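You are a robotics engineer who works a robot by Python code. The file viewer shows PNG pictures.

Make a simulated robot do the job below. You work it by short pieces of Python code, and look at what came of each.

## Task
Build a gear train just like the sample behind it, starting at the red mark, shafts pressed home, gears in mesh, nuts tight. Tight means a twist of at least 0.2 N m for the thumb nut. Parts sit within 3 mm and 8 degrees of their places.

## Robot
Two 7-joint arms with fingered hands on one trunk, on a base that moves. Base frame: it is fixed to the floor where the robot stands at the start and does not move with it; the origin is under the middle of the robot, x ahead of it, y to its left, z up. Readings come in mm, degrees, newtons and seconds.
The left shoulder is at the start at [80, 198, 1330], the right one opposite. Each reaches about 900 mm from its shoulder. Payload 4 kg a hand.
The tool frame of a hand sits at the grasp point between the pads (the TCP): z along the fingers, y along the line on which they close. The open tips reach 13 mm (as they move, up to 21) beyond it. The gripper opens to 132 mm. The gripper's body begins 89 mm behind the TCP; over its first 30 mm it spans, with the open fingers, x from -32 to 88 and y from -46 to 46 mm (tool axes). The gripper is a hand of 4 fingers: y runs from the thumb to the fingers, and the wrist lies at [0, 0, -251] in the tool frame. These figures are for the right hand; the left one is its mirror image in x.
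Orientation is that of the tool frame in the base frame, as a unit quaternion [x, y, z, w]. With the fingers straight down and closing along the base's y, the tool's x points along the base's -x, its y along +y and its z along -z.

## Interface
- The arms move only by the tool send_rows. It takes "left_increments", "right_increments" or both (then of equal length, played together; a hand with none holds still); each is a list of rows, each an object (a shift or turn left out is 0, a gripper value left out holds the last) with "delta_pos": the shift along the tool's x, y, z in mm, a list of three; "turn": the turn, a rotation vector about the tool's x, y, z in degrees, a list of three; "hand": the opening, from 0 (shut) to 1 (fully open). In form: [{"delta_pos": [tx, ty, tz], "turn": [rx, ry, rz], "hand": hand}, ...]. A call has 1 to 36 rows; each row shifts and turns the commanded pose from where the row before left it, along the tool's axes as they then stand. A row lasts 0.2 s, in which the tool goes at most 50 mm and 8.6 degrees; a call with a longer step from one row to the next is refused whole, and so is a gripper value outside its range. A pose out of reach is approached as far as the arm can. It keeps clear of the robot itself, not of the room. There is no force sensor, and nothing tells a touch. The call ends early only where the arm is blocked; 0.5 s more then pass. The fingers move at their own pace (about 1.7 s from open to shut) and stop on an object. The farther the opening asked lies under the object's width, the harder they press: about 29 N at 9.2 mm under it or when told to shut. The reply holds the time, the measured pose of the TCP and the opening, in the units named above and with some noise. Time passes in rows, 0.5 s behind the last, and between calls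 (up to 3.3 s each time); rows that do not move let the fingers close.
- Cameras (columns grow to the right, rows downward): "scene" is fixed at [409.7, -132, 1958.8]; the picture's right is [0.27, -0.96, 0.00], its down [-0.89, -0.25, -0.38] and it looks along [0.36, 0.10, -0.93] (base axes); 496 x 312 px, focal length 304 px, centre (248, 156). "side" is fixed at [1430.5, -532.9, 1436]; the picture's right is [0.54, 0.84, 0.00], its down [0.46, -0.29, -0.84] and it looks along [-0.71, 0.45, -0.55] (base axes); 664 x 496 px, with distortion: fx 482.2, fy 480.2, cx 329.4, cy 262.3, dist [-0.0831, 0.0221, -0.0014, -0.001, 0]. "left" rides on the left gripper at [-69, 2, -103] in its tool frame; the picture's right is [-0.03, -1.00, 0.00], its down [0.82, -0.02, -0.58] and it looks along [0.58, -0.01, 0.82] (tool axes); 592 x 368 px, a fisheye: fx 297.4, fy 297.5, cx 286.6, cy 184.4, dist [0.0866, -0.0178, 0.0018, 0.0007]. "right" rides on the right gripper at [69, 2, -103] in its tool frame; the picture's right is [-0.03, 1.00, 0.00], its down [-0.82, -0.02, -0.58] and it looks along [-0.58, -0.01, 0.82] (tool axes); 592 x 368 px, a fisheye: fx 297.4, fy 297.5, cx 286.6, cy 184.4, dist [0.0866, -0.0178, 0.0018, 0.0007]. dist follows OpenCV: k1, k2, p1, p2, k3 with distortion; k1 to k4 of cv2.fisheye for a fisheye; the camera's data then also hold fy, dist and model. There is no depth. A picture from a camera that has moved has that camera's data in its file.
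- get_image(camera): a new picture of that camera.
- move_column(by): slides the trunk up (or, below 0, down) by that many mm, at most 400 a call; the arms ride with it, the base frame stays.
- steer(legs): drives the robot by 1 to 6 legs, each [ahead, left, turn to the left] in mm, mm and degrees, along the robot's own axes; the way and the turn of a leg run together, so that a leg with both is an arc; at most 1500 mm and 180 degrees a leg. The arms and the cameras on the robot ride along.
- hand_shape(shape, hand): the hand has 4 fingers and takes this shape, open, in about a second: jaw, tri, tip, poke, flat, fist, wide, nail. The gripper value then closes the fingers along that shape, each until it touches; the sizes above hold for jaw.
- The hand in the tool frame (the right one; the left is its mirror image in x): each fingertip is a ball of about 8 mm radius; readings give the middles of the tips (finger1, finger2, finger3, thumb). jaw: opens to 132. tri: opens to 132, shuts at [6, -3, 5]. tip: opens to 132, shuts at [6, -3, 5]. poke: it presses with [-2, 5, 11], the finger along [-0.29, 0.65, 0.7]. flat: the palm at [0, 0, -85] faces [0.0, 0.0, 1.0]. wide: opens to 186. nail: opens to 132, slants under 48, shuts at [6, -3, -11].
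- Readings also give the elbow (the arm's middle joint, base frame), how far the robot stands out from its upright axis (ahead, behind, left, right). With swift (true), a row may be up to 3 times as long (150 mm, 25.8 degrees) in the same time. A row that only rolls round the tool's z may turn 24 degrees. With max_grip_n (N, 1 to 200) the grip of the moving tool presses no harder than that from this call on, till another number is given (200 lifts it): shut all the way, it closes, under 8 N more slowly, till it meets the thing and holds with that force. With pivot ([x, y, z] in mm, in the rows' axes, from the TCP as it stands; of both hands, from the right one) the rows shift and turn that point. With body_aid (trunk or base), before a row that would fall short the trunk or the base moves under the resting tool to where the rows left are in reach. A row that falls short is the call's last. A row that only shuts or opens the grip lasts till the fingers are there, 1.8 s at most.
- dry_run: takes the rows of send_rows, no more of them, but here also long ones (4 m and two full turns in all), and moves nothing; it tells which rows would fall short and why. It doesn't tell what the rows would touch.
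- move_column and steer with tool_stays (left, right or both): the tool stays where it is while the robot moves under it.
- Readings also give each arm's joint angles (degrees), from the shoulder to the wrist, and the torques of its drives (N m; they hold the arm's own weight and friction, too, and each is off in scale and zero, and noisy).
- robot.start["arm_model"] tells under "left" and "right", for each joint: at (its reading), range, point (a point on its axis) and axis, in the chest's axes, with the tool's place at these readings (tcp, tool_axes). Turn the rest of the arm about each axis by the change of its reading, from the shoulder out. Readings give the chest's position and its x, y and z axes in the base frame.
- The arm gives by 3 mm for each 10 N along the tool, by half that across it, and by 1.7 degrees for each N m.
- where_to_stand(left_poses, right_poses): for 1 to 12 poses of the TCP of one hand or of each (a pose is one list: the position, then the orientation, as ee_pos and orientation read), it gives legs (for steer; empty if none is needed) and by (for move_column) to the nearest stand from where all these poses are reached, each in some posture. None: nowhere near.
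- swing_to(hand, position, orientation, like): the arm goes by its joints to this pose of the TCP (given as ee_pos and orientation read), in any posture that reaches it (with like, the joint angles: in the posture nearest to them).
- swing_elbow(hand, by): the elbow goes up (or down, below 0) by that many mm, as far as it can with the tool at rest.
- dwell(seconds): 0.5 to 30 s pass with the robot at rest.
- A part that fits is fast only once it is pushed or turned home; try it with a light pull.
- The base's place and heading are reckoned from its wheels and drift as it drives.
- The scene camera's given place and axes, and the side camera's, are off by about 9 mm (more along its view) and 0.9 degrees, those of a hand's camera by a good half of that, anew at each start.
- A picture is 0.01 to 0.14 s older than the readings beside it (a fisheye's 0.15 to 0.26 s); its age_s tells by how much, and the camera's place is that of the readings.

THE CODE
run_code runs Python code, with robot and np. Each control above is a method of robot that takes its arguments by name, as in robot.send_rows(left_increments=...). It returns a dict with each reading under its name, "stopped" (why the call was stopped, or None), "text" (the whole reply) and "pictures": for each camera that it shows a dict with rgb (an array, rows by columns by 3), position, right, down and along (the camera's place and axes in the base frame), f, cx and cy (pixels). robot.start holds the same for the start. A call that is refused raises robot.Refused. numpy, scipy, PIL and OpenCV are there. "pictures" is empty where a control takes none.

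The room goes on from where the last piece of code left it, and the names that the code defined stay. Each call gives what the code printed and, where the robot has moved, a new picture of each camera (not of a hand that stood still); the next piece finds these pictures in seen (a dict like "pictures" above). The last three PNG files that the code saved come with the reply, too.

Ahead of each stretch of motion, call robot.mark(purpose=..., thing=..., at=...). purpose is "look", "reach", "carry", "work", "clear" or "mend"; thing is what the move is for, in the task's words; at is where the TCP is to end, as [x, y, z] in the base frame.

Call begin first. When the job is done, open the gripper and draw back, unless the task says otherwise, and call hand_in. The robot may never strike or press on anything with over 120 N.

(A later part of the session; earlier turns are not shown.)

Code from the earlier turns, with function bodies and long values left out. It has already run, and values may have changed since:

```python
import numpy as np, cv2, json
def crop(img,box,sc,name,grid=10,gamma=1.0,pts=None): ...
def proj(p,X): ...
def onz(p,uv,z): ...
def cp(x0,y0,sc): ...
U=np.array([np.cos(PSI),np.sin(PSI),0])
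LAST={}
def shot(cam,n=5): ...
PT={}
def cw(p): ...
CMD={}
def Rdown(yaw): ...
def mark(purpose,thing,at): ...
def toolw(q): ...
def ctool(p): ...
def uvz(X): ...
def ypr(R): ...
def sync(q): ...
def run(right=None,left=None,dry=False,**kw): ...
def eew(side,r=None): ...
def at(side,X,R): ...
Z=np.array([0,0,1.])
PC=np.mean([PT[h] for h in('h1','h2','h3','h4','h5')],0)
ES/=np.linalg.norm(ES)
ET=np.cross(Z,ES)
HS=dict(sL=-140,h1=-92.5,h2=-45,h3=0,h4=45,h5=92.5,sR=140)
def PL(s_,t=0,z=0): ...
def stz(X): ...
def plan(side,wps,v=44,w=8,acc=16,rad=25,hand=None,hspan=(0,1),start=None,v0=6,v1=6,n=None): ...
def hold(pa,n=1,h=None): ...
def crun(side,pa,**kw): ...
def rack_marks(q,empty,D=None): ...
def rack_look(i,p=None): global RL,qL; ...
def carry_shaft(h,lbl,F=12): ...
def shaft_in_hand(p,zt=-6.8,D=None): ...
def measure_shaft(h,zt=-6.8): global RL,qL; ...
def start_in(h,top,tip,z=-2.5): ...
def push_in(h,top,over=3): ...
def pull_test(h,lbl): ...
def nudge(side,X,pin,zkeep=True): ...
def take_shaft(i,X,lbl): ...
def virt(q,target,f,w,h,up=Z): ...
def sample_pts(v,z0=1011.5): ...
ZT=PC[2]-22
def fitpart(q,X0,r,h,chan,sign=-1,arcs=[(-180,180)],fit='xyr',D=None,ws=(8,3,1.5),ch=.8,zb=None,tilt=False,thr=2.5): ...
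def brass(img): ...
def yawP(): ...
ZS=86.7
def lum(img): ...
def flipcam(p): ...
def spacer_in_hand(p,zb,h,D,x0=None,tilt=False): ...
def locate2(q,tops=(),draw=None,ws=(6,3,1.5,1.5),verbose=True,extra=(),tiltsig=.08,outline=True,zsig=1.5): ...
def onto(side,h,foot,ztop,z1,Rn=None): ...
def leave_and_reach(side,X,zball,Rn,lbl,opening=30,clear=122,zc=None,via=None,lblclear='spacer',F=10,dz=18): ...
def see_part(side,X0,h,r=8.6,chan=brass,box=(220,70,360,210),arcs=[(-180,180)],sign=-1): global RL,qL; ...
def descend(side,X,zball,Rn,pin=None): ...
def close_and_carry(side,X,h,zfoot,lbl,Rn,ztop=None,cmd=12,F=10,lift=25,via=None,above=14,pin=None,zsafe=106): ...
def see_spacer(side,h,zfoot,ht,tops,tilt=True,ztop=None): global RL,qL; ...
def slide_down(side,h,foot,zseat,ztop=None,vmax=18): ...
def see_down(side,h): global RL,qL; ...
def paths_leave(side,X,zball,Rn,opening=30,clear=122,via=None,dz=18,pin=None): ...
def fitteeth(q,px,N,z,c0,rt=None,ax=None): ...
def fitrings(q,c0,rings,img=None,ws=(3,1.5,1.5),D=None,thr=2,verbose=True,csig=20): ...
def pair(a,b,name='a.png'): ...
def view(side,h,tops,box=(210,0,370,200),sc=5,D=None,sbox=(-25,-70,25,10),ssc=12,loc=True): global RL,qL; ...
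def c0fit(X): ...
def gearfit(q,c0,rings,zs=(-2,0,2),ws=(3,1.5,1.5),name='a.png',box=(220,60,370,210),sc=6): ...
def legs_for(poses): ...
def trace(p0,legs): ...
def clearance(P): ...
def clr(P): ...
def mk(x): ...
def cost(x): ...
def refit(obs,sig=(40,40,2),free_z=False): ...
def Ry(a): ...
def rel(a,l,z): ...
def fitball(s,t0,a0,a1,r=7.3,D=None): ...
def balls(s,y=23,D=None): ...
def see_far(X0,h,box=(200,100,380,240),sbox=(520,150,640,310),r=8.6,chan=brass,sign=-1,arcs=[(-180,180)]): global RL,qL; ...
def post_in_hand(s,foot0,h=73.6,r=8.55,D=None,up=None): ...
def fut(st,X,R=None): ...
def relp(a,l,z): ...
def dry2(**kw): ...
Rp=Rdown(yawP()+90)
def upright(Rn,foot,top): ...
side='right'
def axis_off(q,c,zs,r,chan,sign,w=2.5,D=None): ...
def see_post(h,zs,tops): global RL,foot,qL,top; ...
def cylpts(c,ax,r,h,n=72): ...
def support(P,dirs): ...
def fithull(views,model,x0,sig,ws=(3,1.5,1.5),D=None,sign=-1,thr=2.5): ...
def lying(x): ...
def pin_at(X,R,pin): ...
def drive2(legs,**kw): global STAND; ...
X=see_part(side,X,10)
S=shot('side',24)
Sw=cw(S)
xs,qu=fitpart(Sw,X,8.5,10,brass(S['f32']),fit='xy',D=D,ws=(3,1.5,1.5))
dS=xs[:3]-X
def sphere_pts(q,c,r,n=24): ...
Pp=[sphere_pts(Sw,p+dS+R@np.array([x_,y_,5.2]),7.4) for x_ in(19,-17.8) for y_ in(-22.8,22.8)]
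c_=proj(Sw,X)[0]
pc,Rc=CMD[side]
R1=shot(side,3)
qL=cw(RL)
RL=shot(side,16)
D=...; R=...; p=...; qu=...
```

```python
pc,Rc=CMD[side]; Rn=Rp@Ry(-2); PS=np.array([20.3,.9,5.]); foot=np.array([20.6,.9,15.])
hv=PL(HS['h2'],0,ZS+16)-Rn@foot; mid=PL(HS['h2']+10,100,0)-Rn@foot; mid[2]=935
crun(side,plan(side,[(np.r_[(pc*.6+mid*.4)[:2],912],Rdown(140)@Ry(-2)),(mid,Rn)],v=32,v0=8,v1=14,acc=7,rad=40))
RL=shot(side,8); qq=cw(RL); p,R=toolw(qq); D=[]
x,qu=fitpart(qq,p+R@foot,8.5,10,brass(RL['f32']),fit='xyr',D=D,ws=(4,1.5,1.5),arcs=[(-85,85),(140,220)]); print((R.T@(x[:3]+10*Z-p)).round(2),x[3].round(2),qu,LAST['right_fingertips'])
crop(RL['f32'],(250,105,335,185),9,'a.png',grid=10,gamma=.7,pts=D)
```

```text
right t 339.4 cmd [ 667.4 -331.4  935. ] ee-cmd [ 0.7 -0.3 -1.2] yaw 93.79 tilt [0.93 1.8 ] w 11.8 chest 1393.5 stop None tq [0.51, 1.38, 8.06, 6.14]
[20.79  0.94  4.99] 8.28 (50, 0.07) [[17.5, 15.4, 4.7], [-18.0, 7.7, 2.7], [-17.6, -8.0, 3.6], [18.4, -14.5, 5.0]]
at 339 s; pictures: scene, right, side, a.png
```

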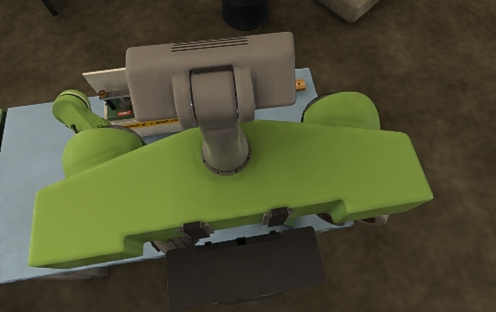

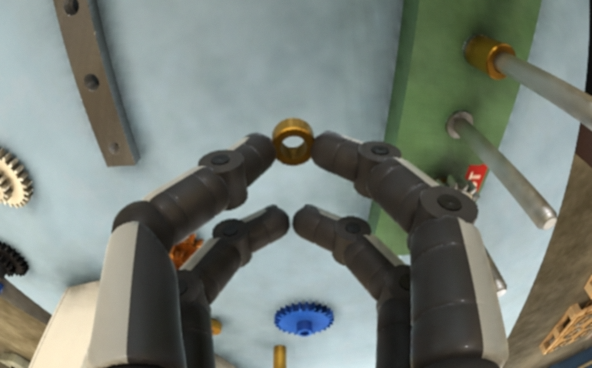

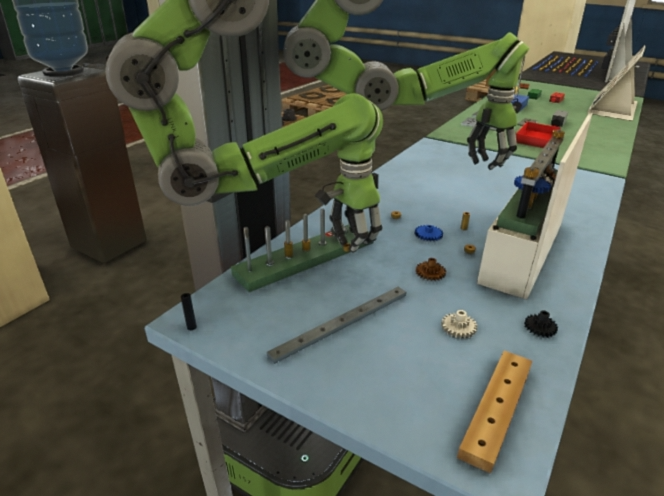

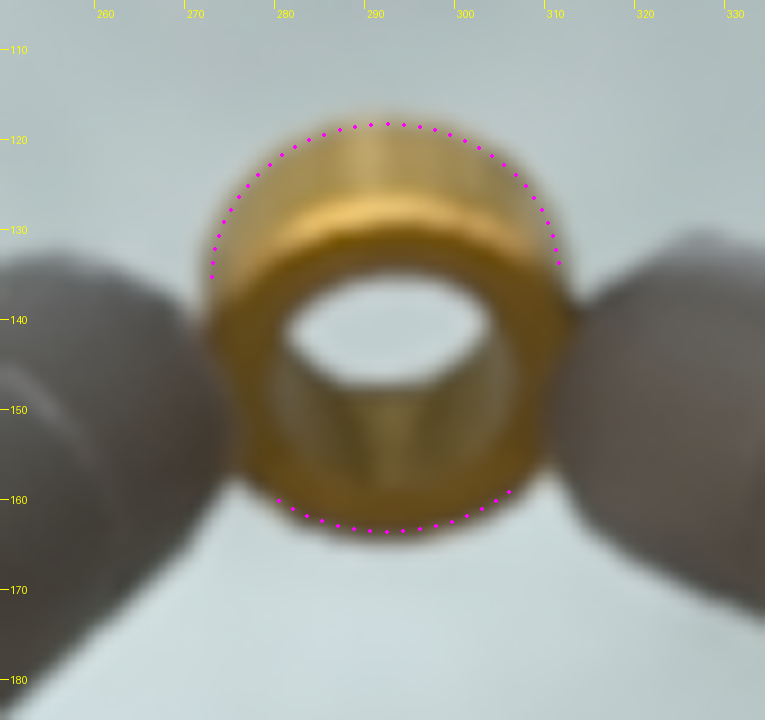

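```python
pc,Rc=CMD[side]; foot=np.array([20.7,.9,15.2]); hv=PL(HS['h2'],0,ZS+11)-Rn@foot
crun(side,hold(plan(side,[(np.r_[(hv*.5+pc*.5)[:2],hv[2]+6],Rn),(hv+4*Z+8*ET,Rn),(hv,Rn)],v=25,v0=10,v1=3,acc=7,rad=20)))
def see_sp(h,tops,ht=10,arcs=[(-85,85),(140,220)]):
    global RL,qL,foot
    RL=shot(side,8); D=[]; qL=locate2(cw(RL),tops=tops,draw=D); p,R=toolw(qL)
    x,qu=fitpart(qL,p+R@foot,8.5,ht,brass(RL['f32']),fit='xyr',D=D,ws=(4,1.5,1.5),arcs=arcs); foot=R.T@(x[:3]-p)
    print('foot in tool',foot.round(2),x[3].round(2),qu,'rel shaft',(stz(x[:3])-[HS[h],0,ZS]).round(2),LAST[side+'_fingertips'])
    S=shot('side',8); c=proj(cw(S),PL(HS[h]))[0]
    pair(crop(RL['f32'],(210,0,370,200),5,None,grid=10,gamma=.8,pts=D),crop(S['f32'],(c[0]-25,c[1]-70,c[0]+25,c[1]+10),12,None,grid=5,gamma=.8,pts=proj(cw(S),np.array([PL(HS[h],0,z) for z in range(0,160,10)]))))
see_sp('h2',('h3',))
```

```text
right t 341.7 cmd [ 578.  -285.4  995.5] ee-cmd [ 1.7  1.1 -0.4] yaw 93.95 tilt [0.67 1.83] w 11.0 chest 1393.5 stop None tq [1.06, 0.94, 8.77, 6.3]
locate n [59, 23, 28] med [0.14, 0.35, 0.09] shift [ 1.88  0.27 -0.41] [0.18 0.2  0.16] bias [ 0.61  0.01 -0.04] sig [0.11 0.06 0.49]
foot in tool [21.5   0.98 15.17] 8.52 (50, 0.35) rel shaft [ 0.28  0.39 11.2 ] [[17.8, 17.3, 3.9], [-18.2, 11.0, 3.9], [-19.2, -10.9, 3.9], [18.4, -14.3, 5.8]]
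at 342 s; pictures: scene, right, side, a.png
```

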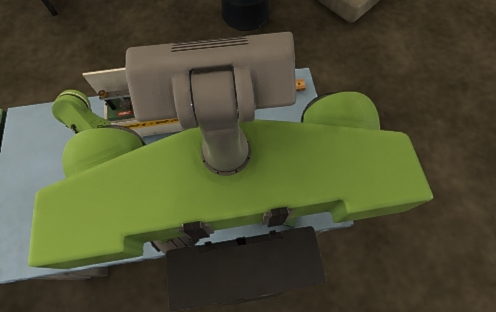

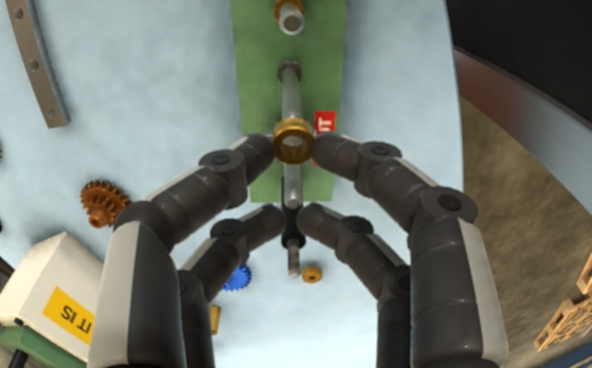

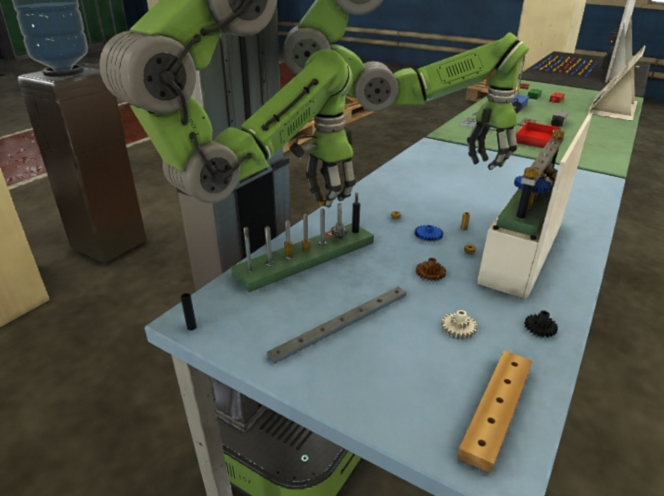

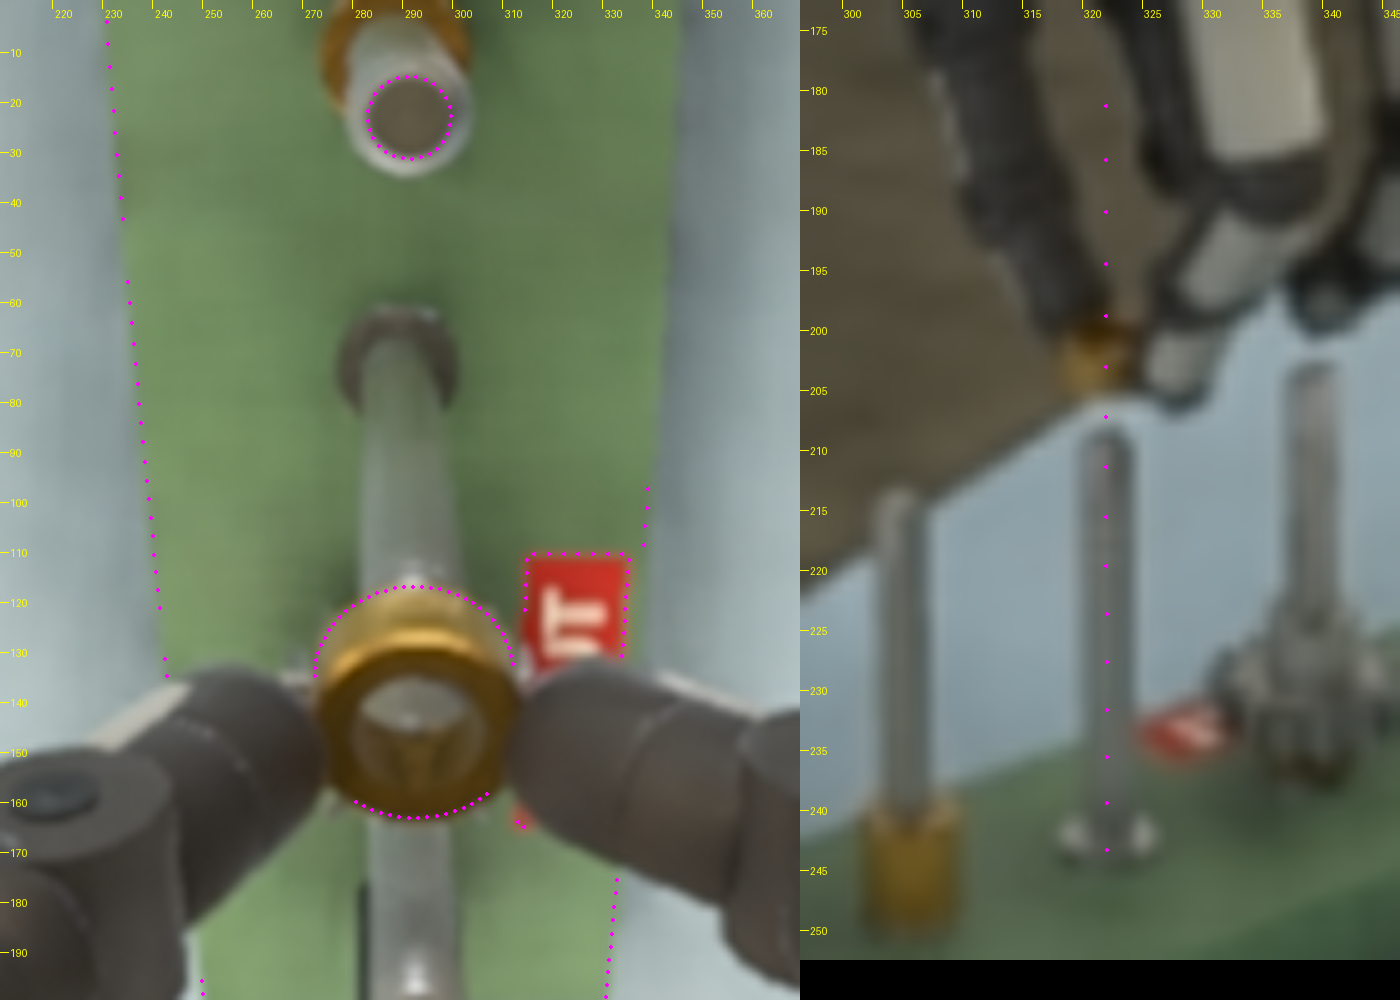

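```python
pc,Rc=CMD[side]; p1=pc-.3*ES-.3*ET
pa=plan(side,[(p1-7*Z,Rc,5),(p1-18*Z,Rc,3.2),(p1-58*Z,Rc,12)],v0=3,v1=3,rad=1,acc=6)
crun(side,hold(pa)); see_down(side,'h2')
```

```text
right t 344.4 cmd [ 577.8 -285.   937.5] ee-cmd [ 0.9  0.  -1.1] yaw 93.95 tilt [0.67 1.83] w 11.0 chest 1393.5 stop None tq [0.61, -0.21, 6.95, 5.67]
[[17.8, 15.1, 4.0], [-17.4, 9.6, 4.2], [-18.7, -9.6, 3.5], [18.2, -14.4, 5.2]]
at 344 s; pictures: scene, right, side, a.png
```

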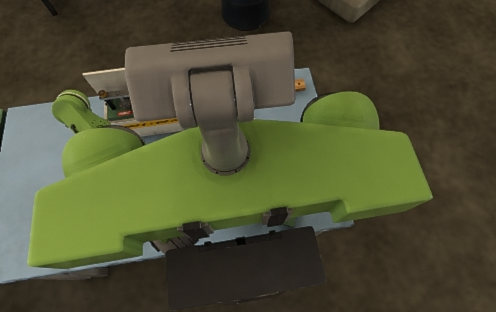

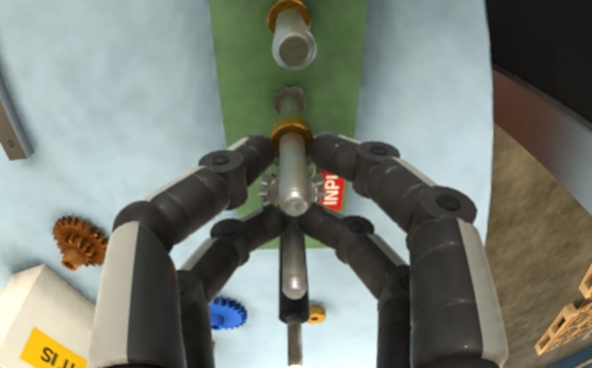

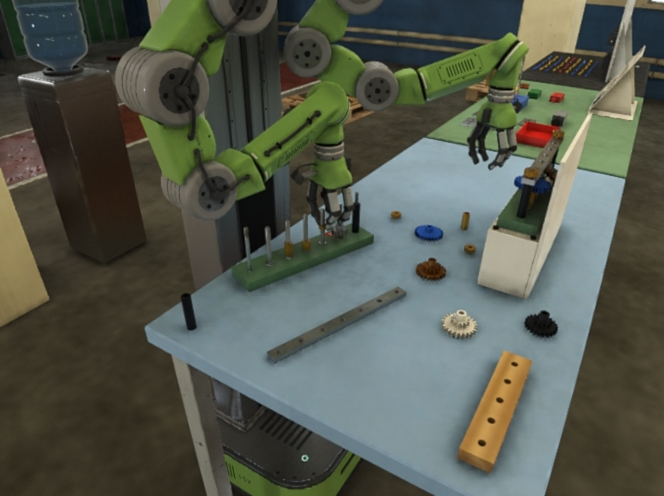

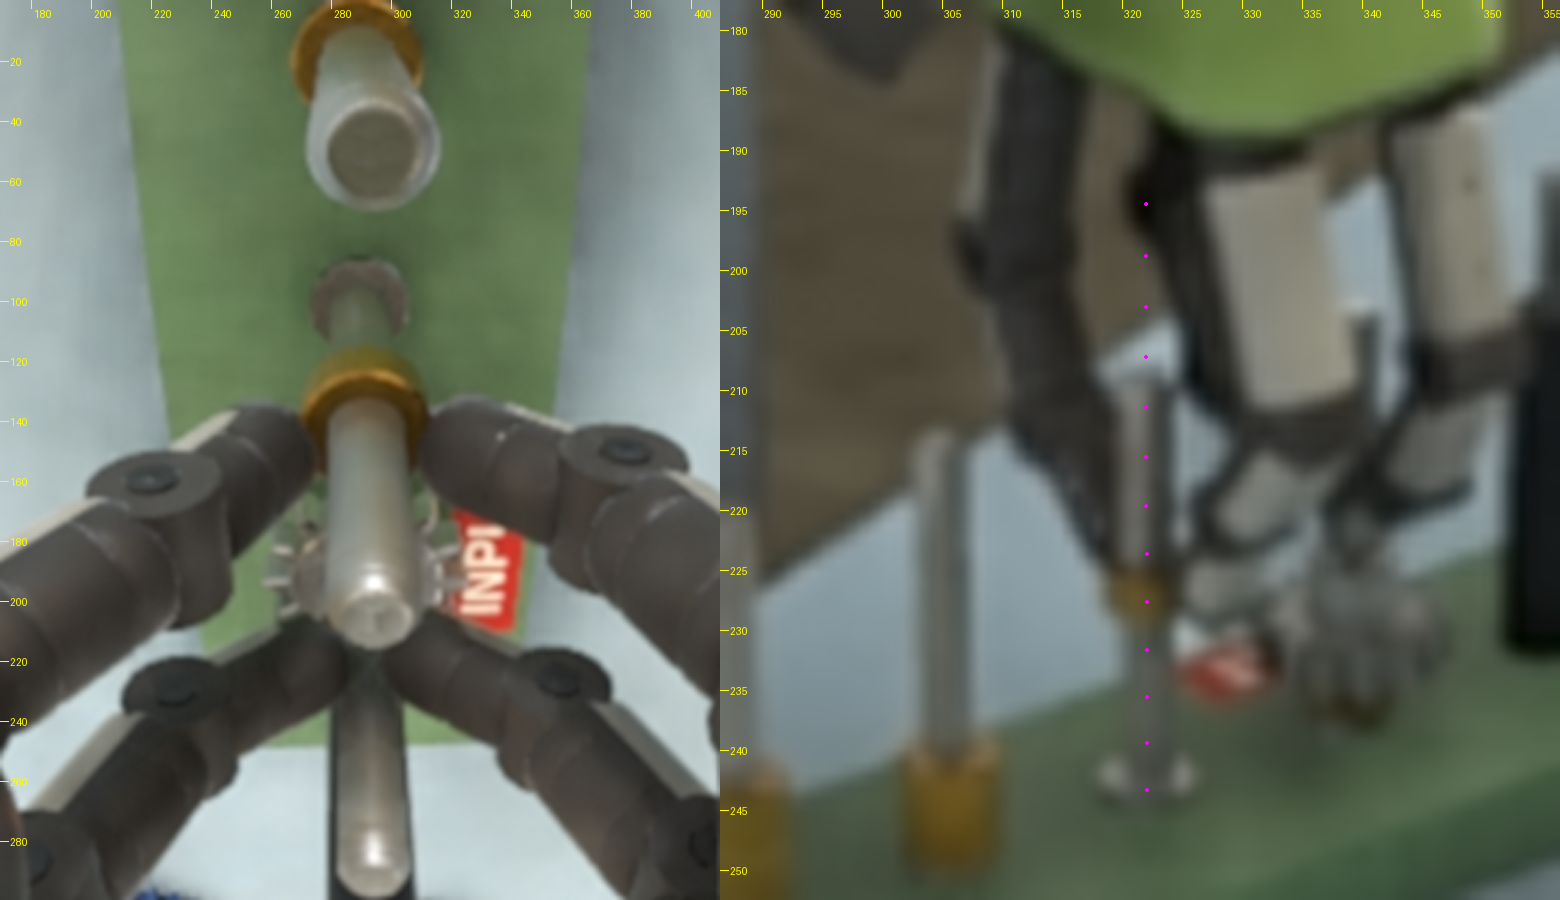

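```python
p,R=CMD[side]; mark('clear','short spacer',np.r_[p[:2],PC[2]+122])
pa=[(p,R,30/132)]+plan(side,[(np.r_[p[:2],PC[2]+112],R,25)],v1=14)
crun(side,pa)
RG=shot(side,8); qG=locate2(cw(RG),tops=('h3',))
p,R=CMD[side]; hv=at(side,np.r_[PT['brown'][:2],ZT+46],Rp); mark('reach','brown gear',hv-15*Z)
crun(side,hold(plan(side,[(p+12*Z+40*ET,R),(hv+25*Z-15*U,Rp),(hv,Rp)],rad=20,v0=14,v1=4,hand=24/132)))
RL=shot(side,8); qL=cw(RL); p,R=toolw(qL); print(uvz(p),uvz(eew(side)[0]),ypr(R))
S=shot('side',8); c_=proj(cw(S),PL(-40))[0]
pair(crop(RG['f32'],(230,40,360,200),6,None,grid=10,gamma=.8),crop(S['f32'],(c_[0]-45,c_[1]-55,c_[0]+50,c_[1]+25),9,None,grid=10,gamma=.8),'b.png')
crop(RL['f32'],(200,40,380,200),7,'a.png',grid=10,gamma=.7)
```

```text
right t 346.8 cmd [ 577.8 -285.   993.9] ee-cmd [ 1.6 -0.1 -0.6] yaw 93.95 tilt [0.67 1.83] w 28.8 chest 1393.5 stop None tq [0.53, 1.47, 8.7, 5.83]
locate n [79, 34, 26] med [0.14, 0.25, 0.51] shift [ 1.04 -0.16  1.05] [0.47 0.09 0.23] bias [0.71 0.13 0.82] sig [0.13 0.09 0.45]
right t 349.4 cmd [ 816.9 -234.9  910.9] ee-cmd [0.4 0.8 0.1] yaw 93.79 tilt [-0.07 -0.15] w 23.5 chest 1396.2 stop None tq [0.21, 8.99, 11.68, 6.78]
[ 816.  -236.   910.5] [ 817.3 -234.   911. ] yaw 93.85 tilt [-0.1  -0.15]
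at 349 s; pictures: scene, right, side, b.png, a.png
```

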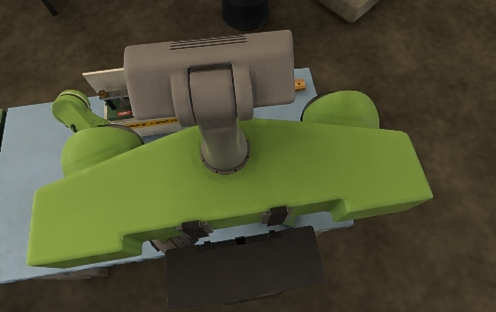

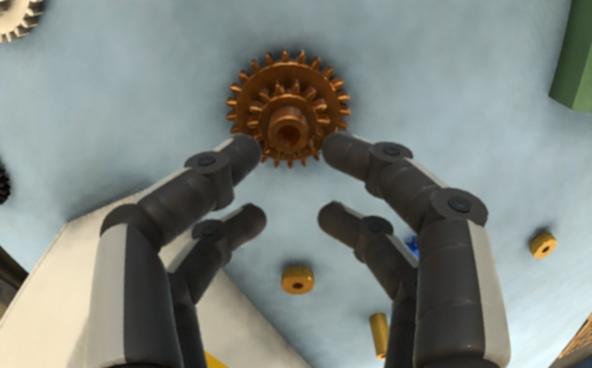

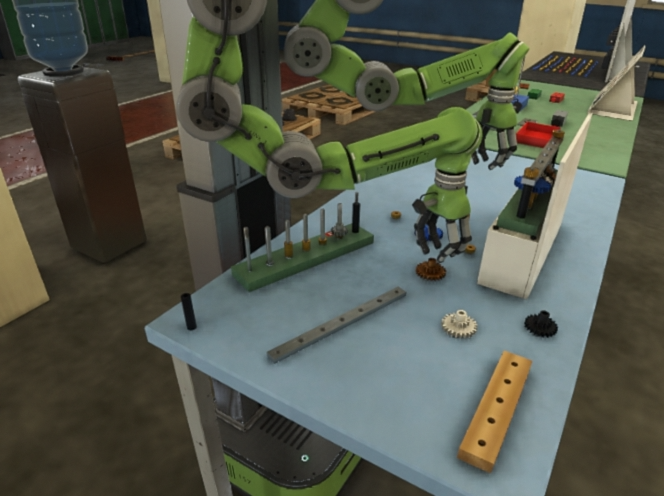

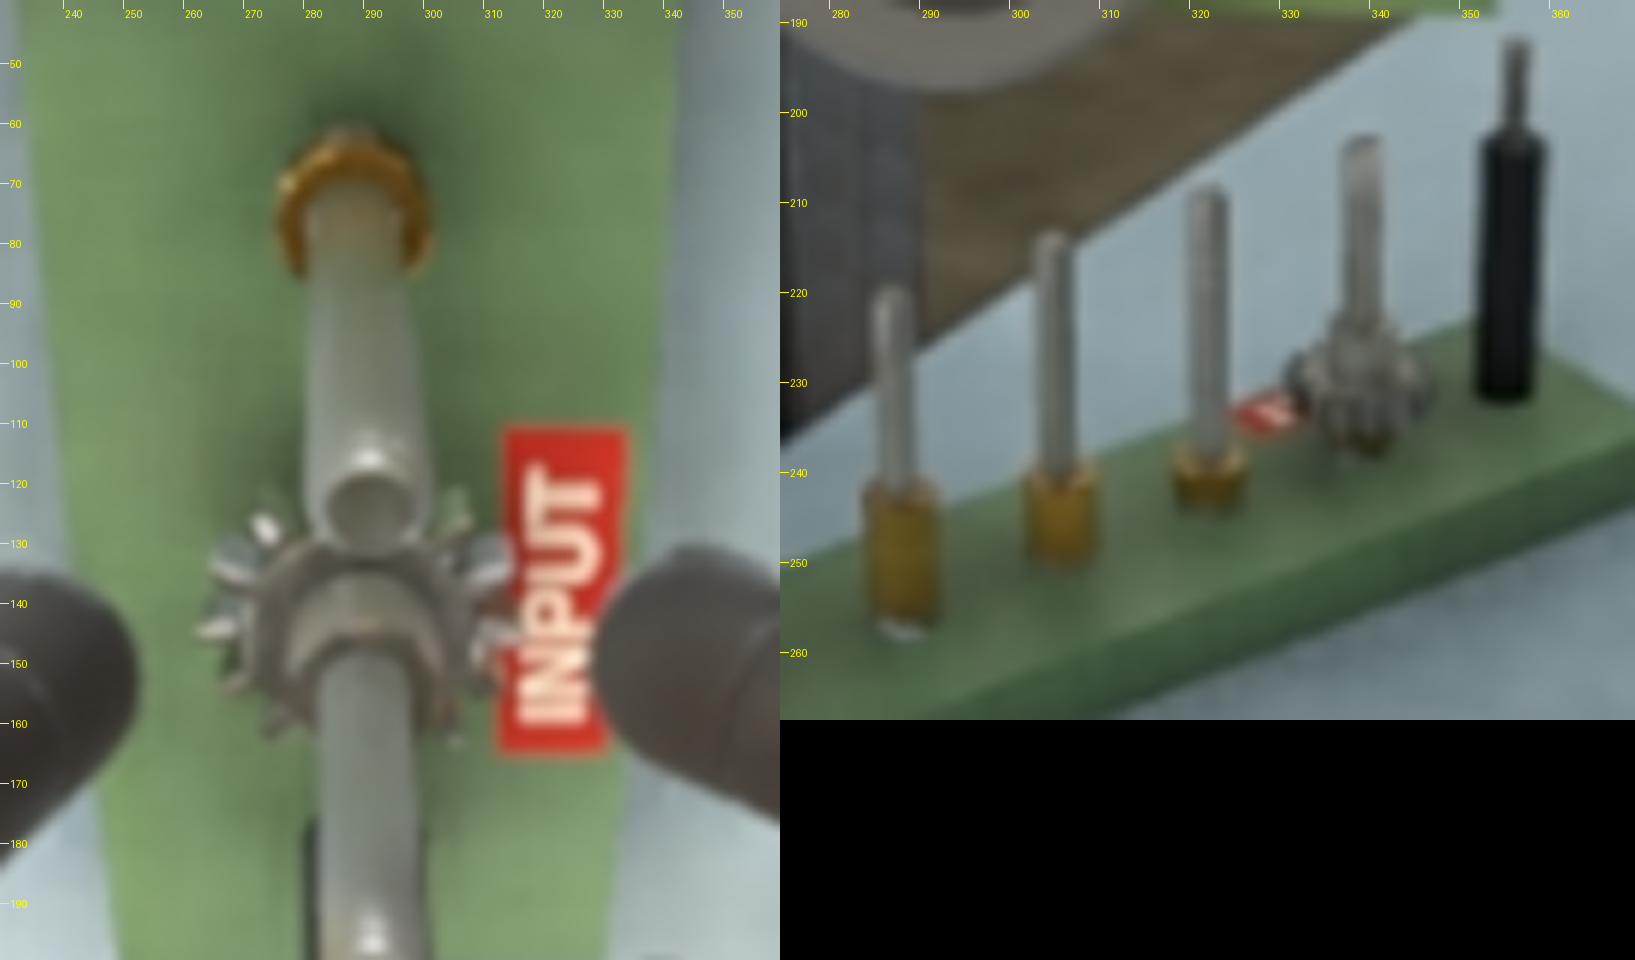

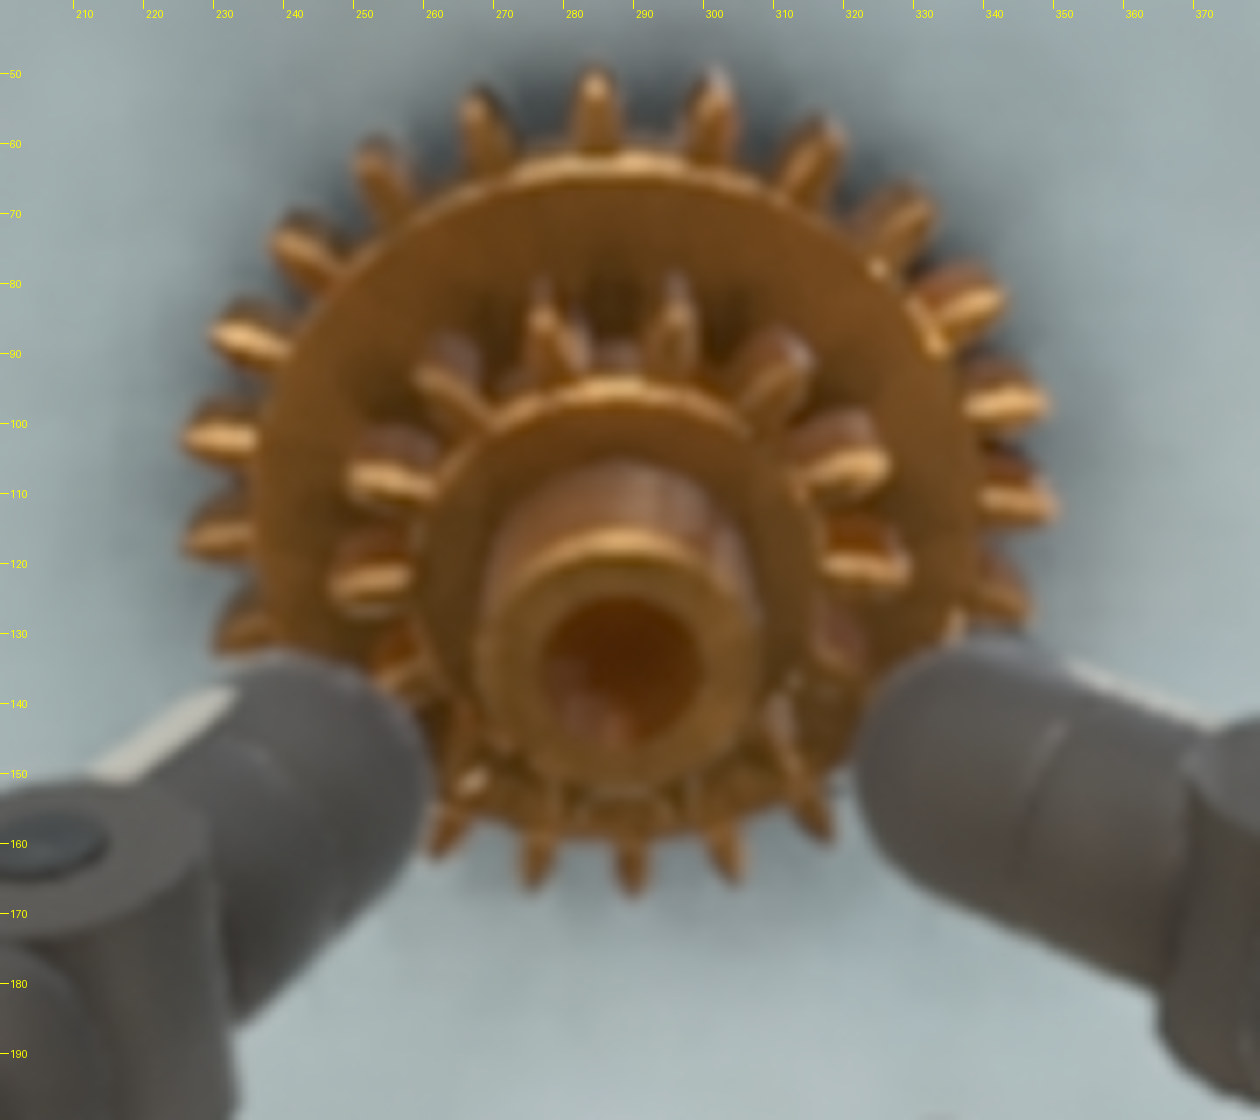

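```python
f=cp(200,40,7)
pw=[f(*p_) for p_ in[(595,76),(718,88),(836,128),(932,202),(1002,296),(1047,400),(1055,504),(1028,606),(832,840),(738,884),(632,898),(530,890),(435,858),(218,648),(186,543),(184,436),(213,329),(274,234),(362,151),(472,97)]]
pp=[f(*p_) for p_ in[(542,306),(680,303),(806,356),(888,462),(908,570),(333,586),(349,474),(420,371)]]
for dz in(-2,0,2):
    c,ph,rt,e=fitteeth(qL,pw,24,ZT+10+dz,c0fit(onz(qL,np.array(pw),ZT+10+dz))); c2,ph2,rt2,e2=fitteeth(qL,pp,14,ZT+21+dz,c); D=[]
    cc,rr,zz=fitrings(qL,c,[(13.6,1,ZT+21+dz,2,[(-110,-60),(60,110)],0),(5.3,.5,ZT+33.5+dz,2,[(-180,180)],0),(8.8,.5,ZT+21+dz,2,[(-50,50)],0),(26.1,1,ZT+10+dz,.05,[(-80,-30),(30,80),(160,200)],0)],D=D,ws=(2,1.5,1.5))
    print(dz,'wheel',round(ph,1),round(rt,2),round(e,2),(R.T@(c-p)).round(2),'pinion',round(ph2,1),round(rt2,2),(R.T@(c2-p)).round(2),'rings',(R.T@(np.r_[cc,c[2]]-p)).round(2),(zz-c[2]).round(1))
    if dz==0: crop(RL['f32'],(200,40,380,200),7,'a.png',grid=10,gamma=.7,pts=D)
f2=cp(230,40,6); pg=[f2(*p_) for p_ in[(258,516),(214,562),(196,630),(224,690),(266,738),(466,516),(513,566),(456,744)]]
Xg=onz(qG,np.array(pg),PC[2]+20.5); a=np.degrees(np.arctan2((Xg-PL(HS['h1']))@ET,(Xg-PL(HS['h1']))@ES)); print(a.round(1),np.linalg.norm((Xg-PL(HS['h1']))[:,:2],axis=1).round(1),np.degrees(np.angle(np.exp(1j*14*np.radians(a)).sum()))/14)
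```

```text
rings r [14.44  5.22  8.75 26.57] z [876.86 892.25 878.21 867.88] n [20, 63, 20, 28] med [0.71, 0.08, 0.15, 0.75]
-2 wheel 5.2 32.23 0.18 [20.35 -0.81 42.67] pinion 4.3 19.92 [20.2  -0.68 31.67] rings [19.53 -0.82 42.67] [ 9.  24.4 10.3  0. ]
rings r [13.46  5.09  8.49 26.75] z [882.61 895.17 881.34 869.88] n [20, 63, 20, 28] med [0.62, 0.07, 0.16, 0.19]
0 wheel 5.2 31.79 0.18 [21.13 -0.81 40.67] pinion 4.3 19.62 [21.04 -0.68 29.67] rings [20.91 -0.83 40.67] [12.7 25.3 11.5 -0. ]
rings r [13.62  5.02  8.4  26.37] z [882.43 896.83 883.26 871.88] n [20, 63, 20, 28] med [0.66, 0.08, 0.16, 0.19]
2 wheel 5.2 31.34 0.18 [21.9  -0.81 38.68] pinion 4.3 19.33 [21.89 -0.68 27.68] rings [21.7  -0.83 38.67] [10.5 24.9 11.4 -0. ]
[  37.3   61.4   89.7  116.9  142.9  -40.8  -66.5 -144.8] [19.4 19.7 20.  19.1 20.  19.7 20.4 21.3] 11.638144946117425
at 349 s; pictures: a.png
```

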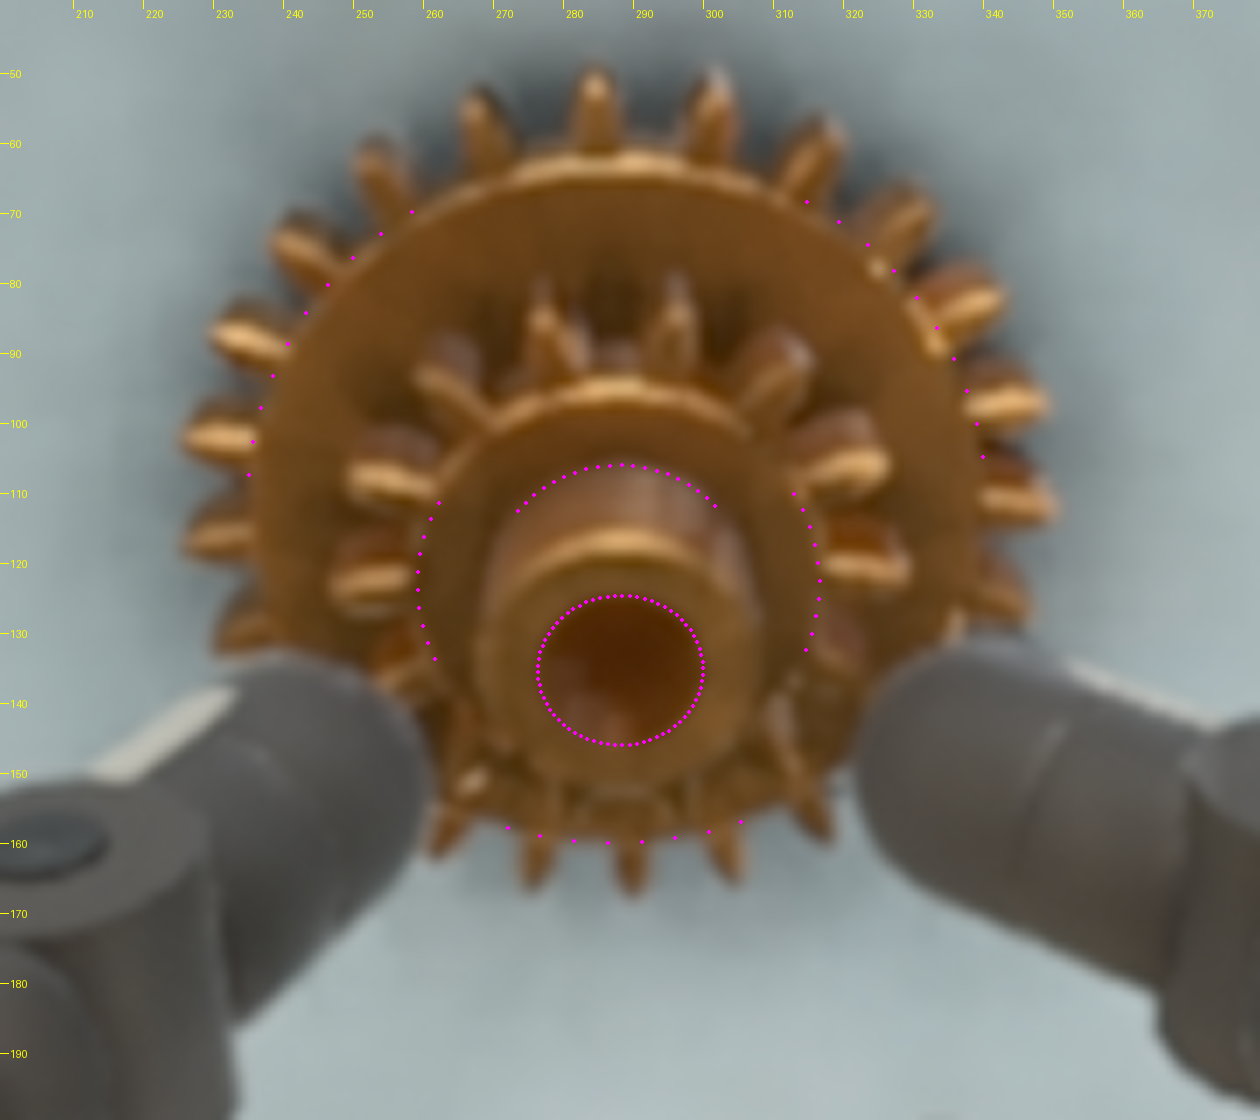

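```python
pc,Rc=CMD[side]; tg=pc+Rc@np.array([1.0,-.45,14.4])
run(**{side:hold(plan(side,[(tg,Rc)],v=7,v1=3))})
def wheel_auto(q,c0,N,rt,ph0,zplane,chan,arcs=None,D=None):
    pass
RL=shot(side,8); qL=cw(RL); p,R=toolw(qL); print(uvz(p),uvz(eew(side)[0]))
crop(RL['f32'],(200,40,380,200),7,'a.png',grid=10,gamma=.7)
```

```text
right t 350.5 cmd [ 817.  -236.   896.5] ee-cmd [ 0.9  1.5 -0.5] yaw 93.79 tilt [-0.07 -0.15] w 23.5 chest 1396.2 stop None tq [0.26, 8.84, 11.34, 6.63]
[ 816.4 -235.8  896.6] [ 817.9 -234.4  896. ]
at 351 s; pictures: scene, right, side, a.png
```

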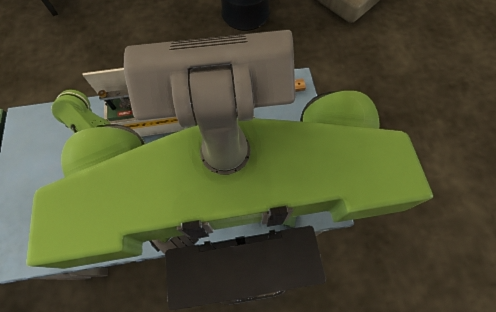

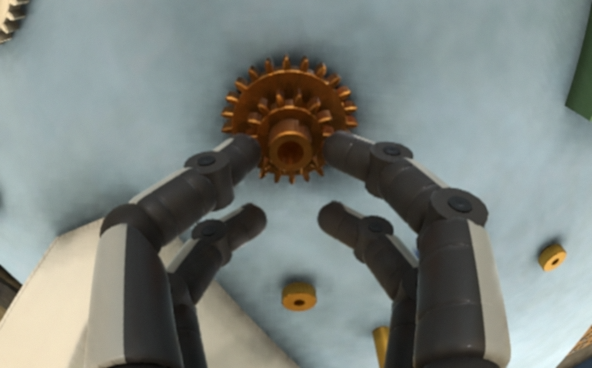

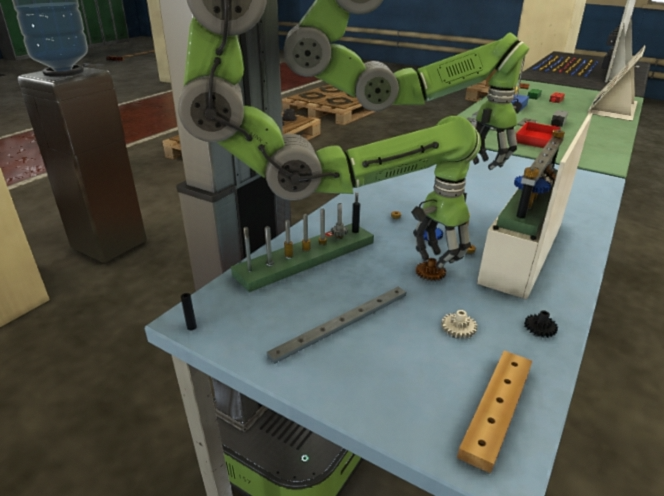

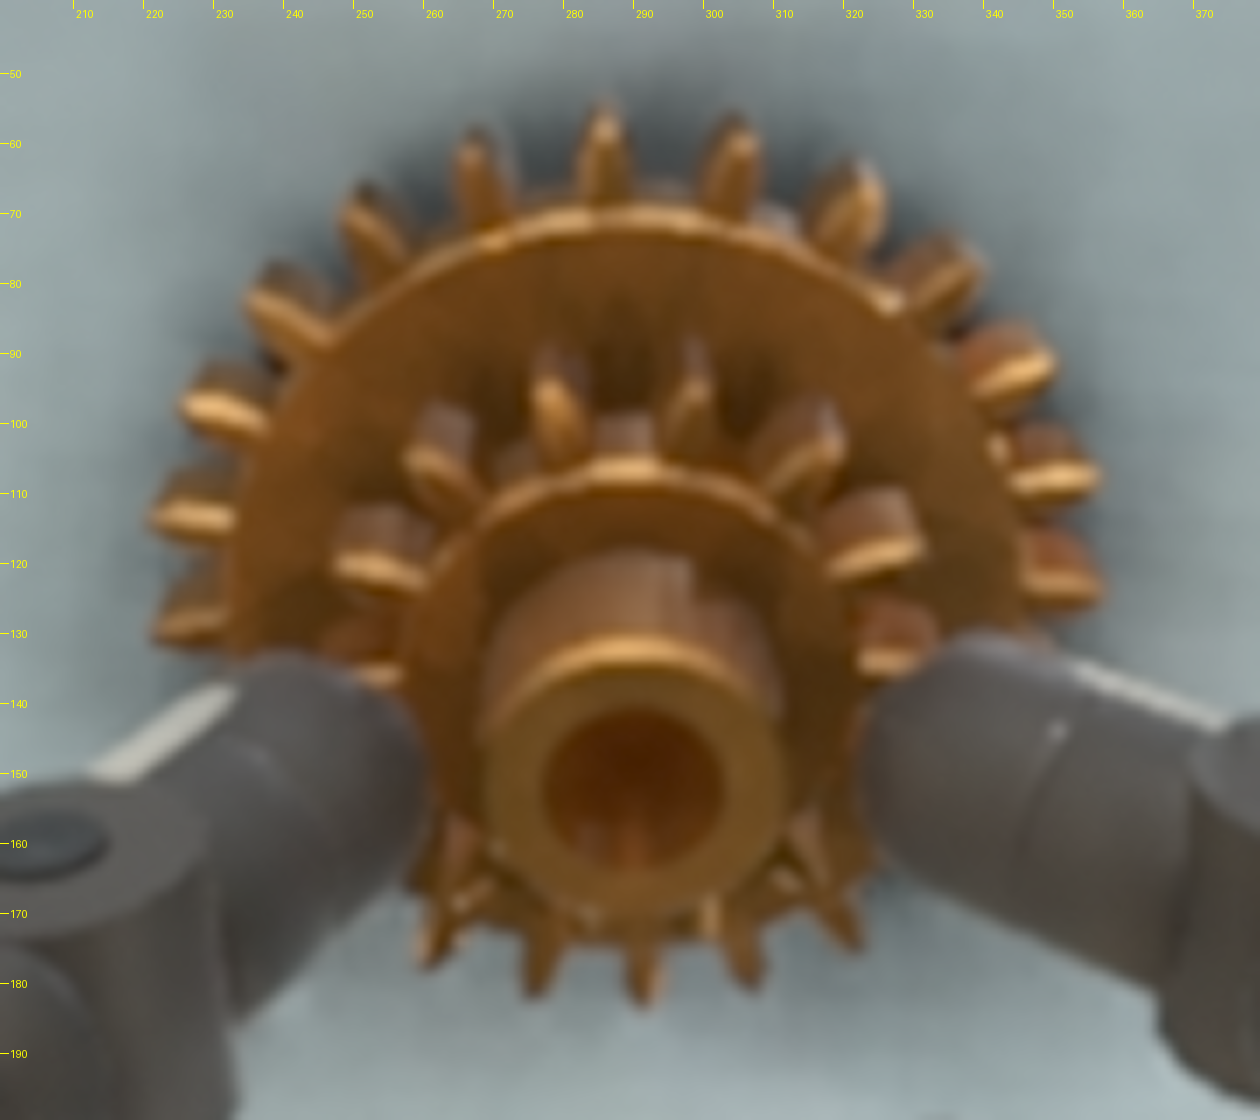

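```python
pw=[f(*p_) for p_ in[(605,118),(745,134),(874,182),(984,264),(1054,360),(1099,476),(1103,590),(860,948),(756,990),(646,1008),(534,998),(425,968),(153,634),(150,516),(182,401),(248,296),(345,206),(466,146)]]
for dz in(-1,0,1):
    c,ph,rt,e=fitteeth(qL,pw,24,ZT+10+dz,c0fit(onz(qL,np.array(pw),ZT+10+dz))); print(dz,round(ph,1),round(rt,2),round(e,2),(R.T@(c-p)).round(2))
```

```text
-1 5.1 32.46 0.11 [19.85 -0.23 27.79]
0 5.1 32.2 0.11 [20.28 -0.23 26.79]
1 5.1 31.95 0.1 [20.72 -0.24 25.8 ]
at 351 s; pictures: none, as the robot has not moved
```

```python
pc,Rc=CMD[side]; pc=pc+Rc@np.array([.6,0,0])
run(**{side:[(pc,Rc,None),(pc,Rc,12/132),(pc,Rc,None),(pc,Rc,None)]},max_grip_n=10); print(LAST[side+'_fingertips'])
RL=shot(side,8); qL=cw(RL); p,R=toolw(qL); print(uvz(p))
crop(RL['f32'],(200,40,380,200),7,'a.png',grid=10,gamma=.7)
```

```text
right t 352.2 cmd [ 816.8 -236.5  896.5] ee-cmd [ 1.7  1.  -1.6] yaw 93.95 tilt [-0.07 -0.15] w 12.8 chest 1396.2 stop None tq [0.65, 9.02, 12.17, 6.3]
[[18.3, 14.4, 5.2], [-18.5, 5.2, 2.5], [-17.4, -7.7, 1.6], [18.4, -13.1, 4.7]]
[ 816.  -236.7  896.2]
at 352 s; pictures: scene, right, side, a.png
```

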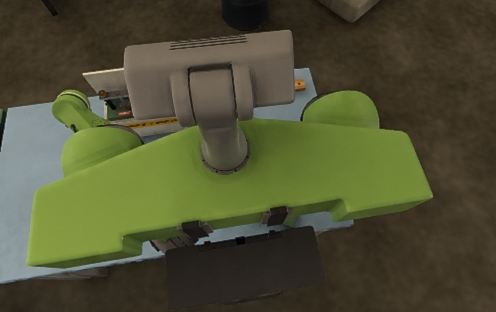

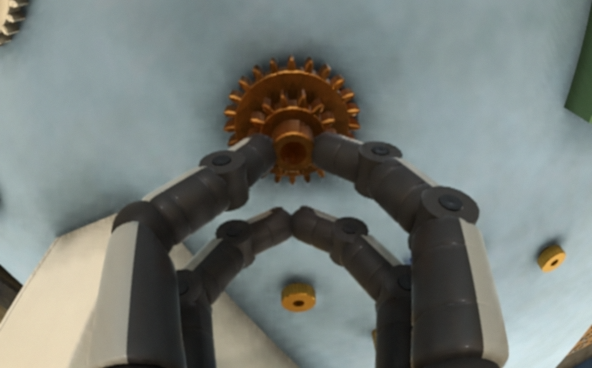

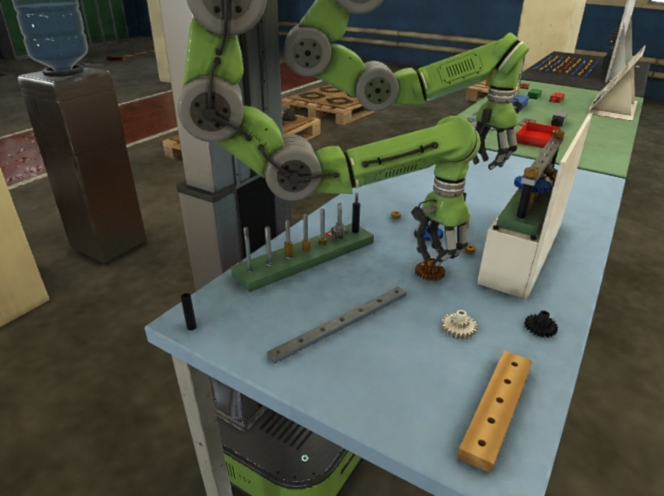

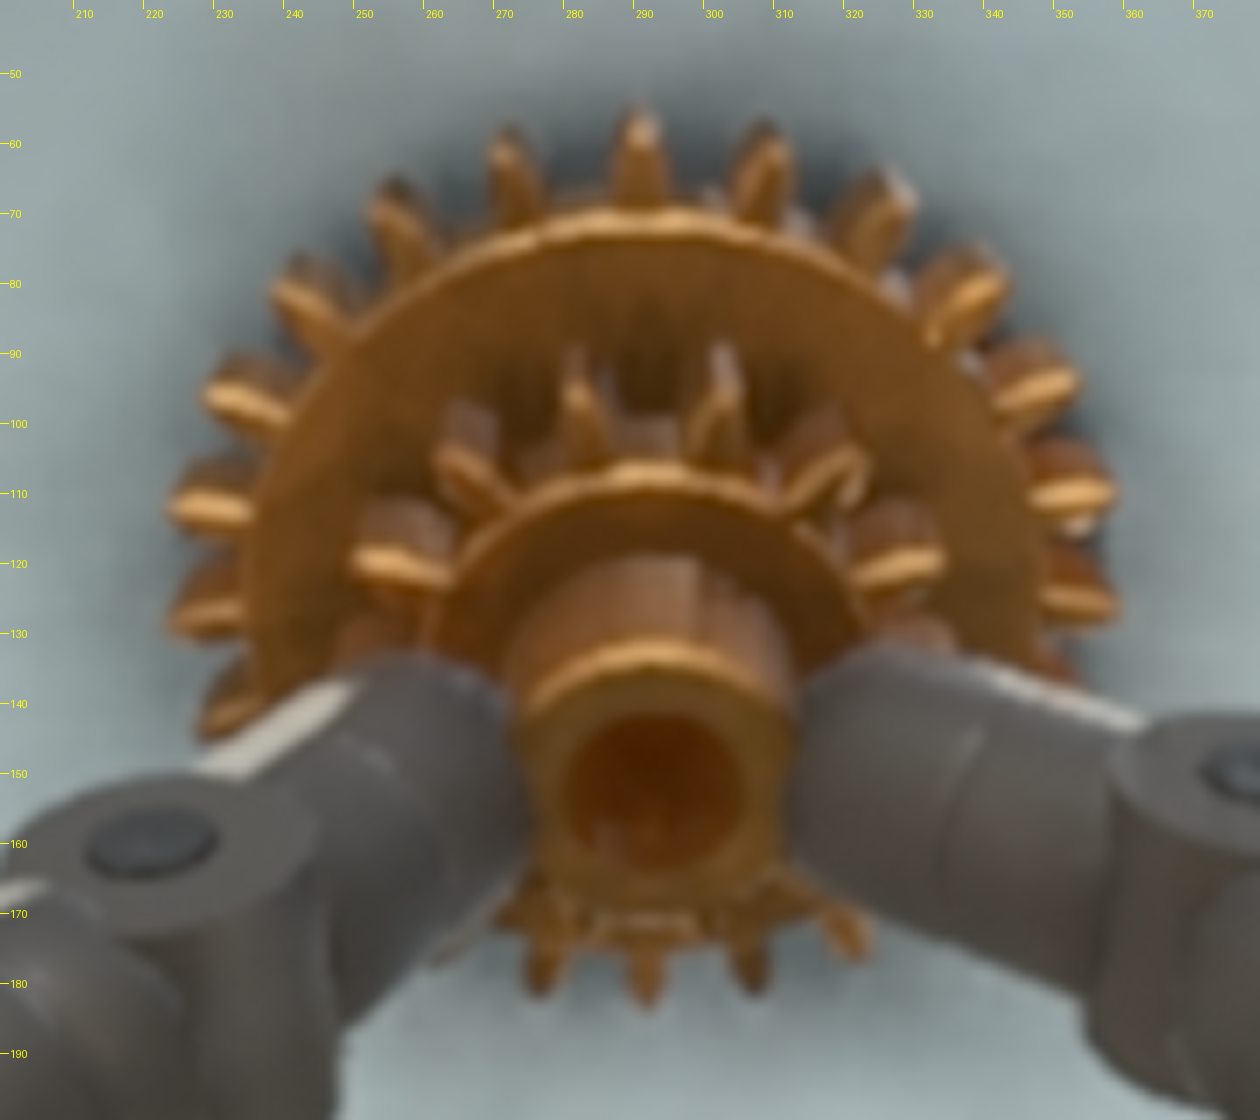

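```python
pc,Rc=CMD[side]; p2=pc+Rc@np.array([.3,.6,1.5])
run(**{side:[(pc,Rc,19/132),(p2,Rc,None),(p2,Rc,None),(p2,Rc,12/132),(p2,Rc,None),(p2,Rc,None)]},max_grip_n=10); print(LAST[side+'_fingertips'])
RL=shot(side,8); qL=cw(RL); p,R=toolw(qL); print(uvz(p))
crop(RL['f32'],(200,40,380,200),7,'a.png',grid=10,gamma=.7)
```

```text
right t 354.7 cmd [ 816.1 -236.6  895. ] ee-cmd [ 1.6  1.8 -0.2] yaw 93.79 tilt [-0.07 -0.15] w 13.8 chest 1396.2 stop None tq [0.92, 8.33, 10.78, 5.43]
[[18.3, 14.4, 5.2], [-18.5, 8.1, 2.1], [-18.5, -7.4, 3.2], [18.3, -14.0, 5.7]]
[ 815.5 -235.9  895.8]
at 355 s; pictures: scene, side, a.png
```

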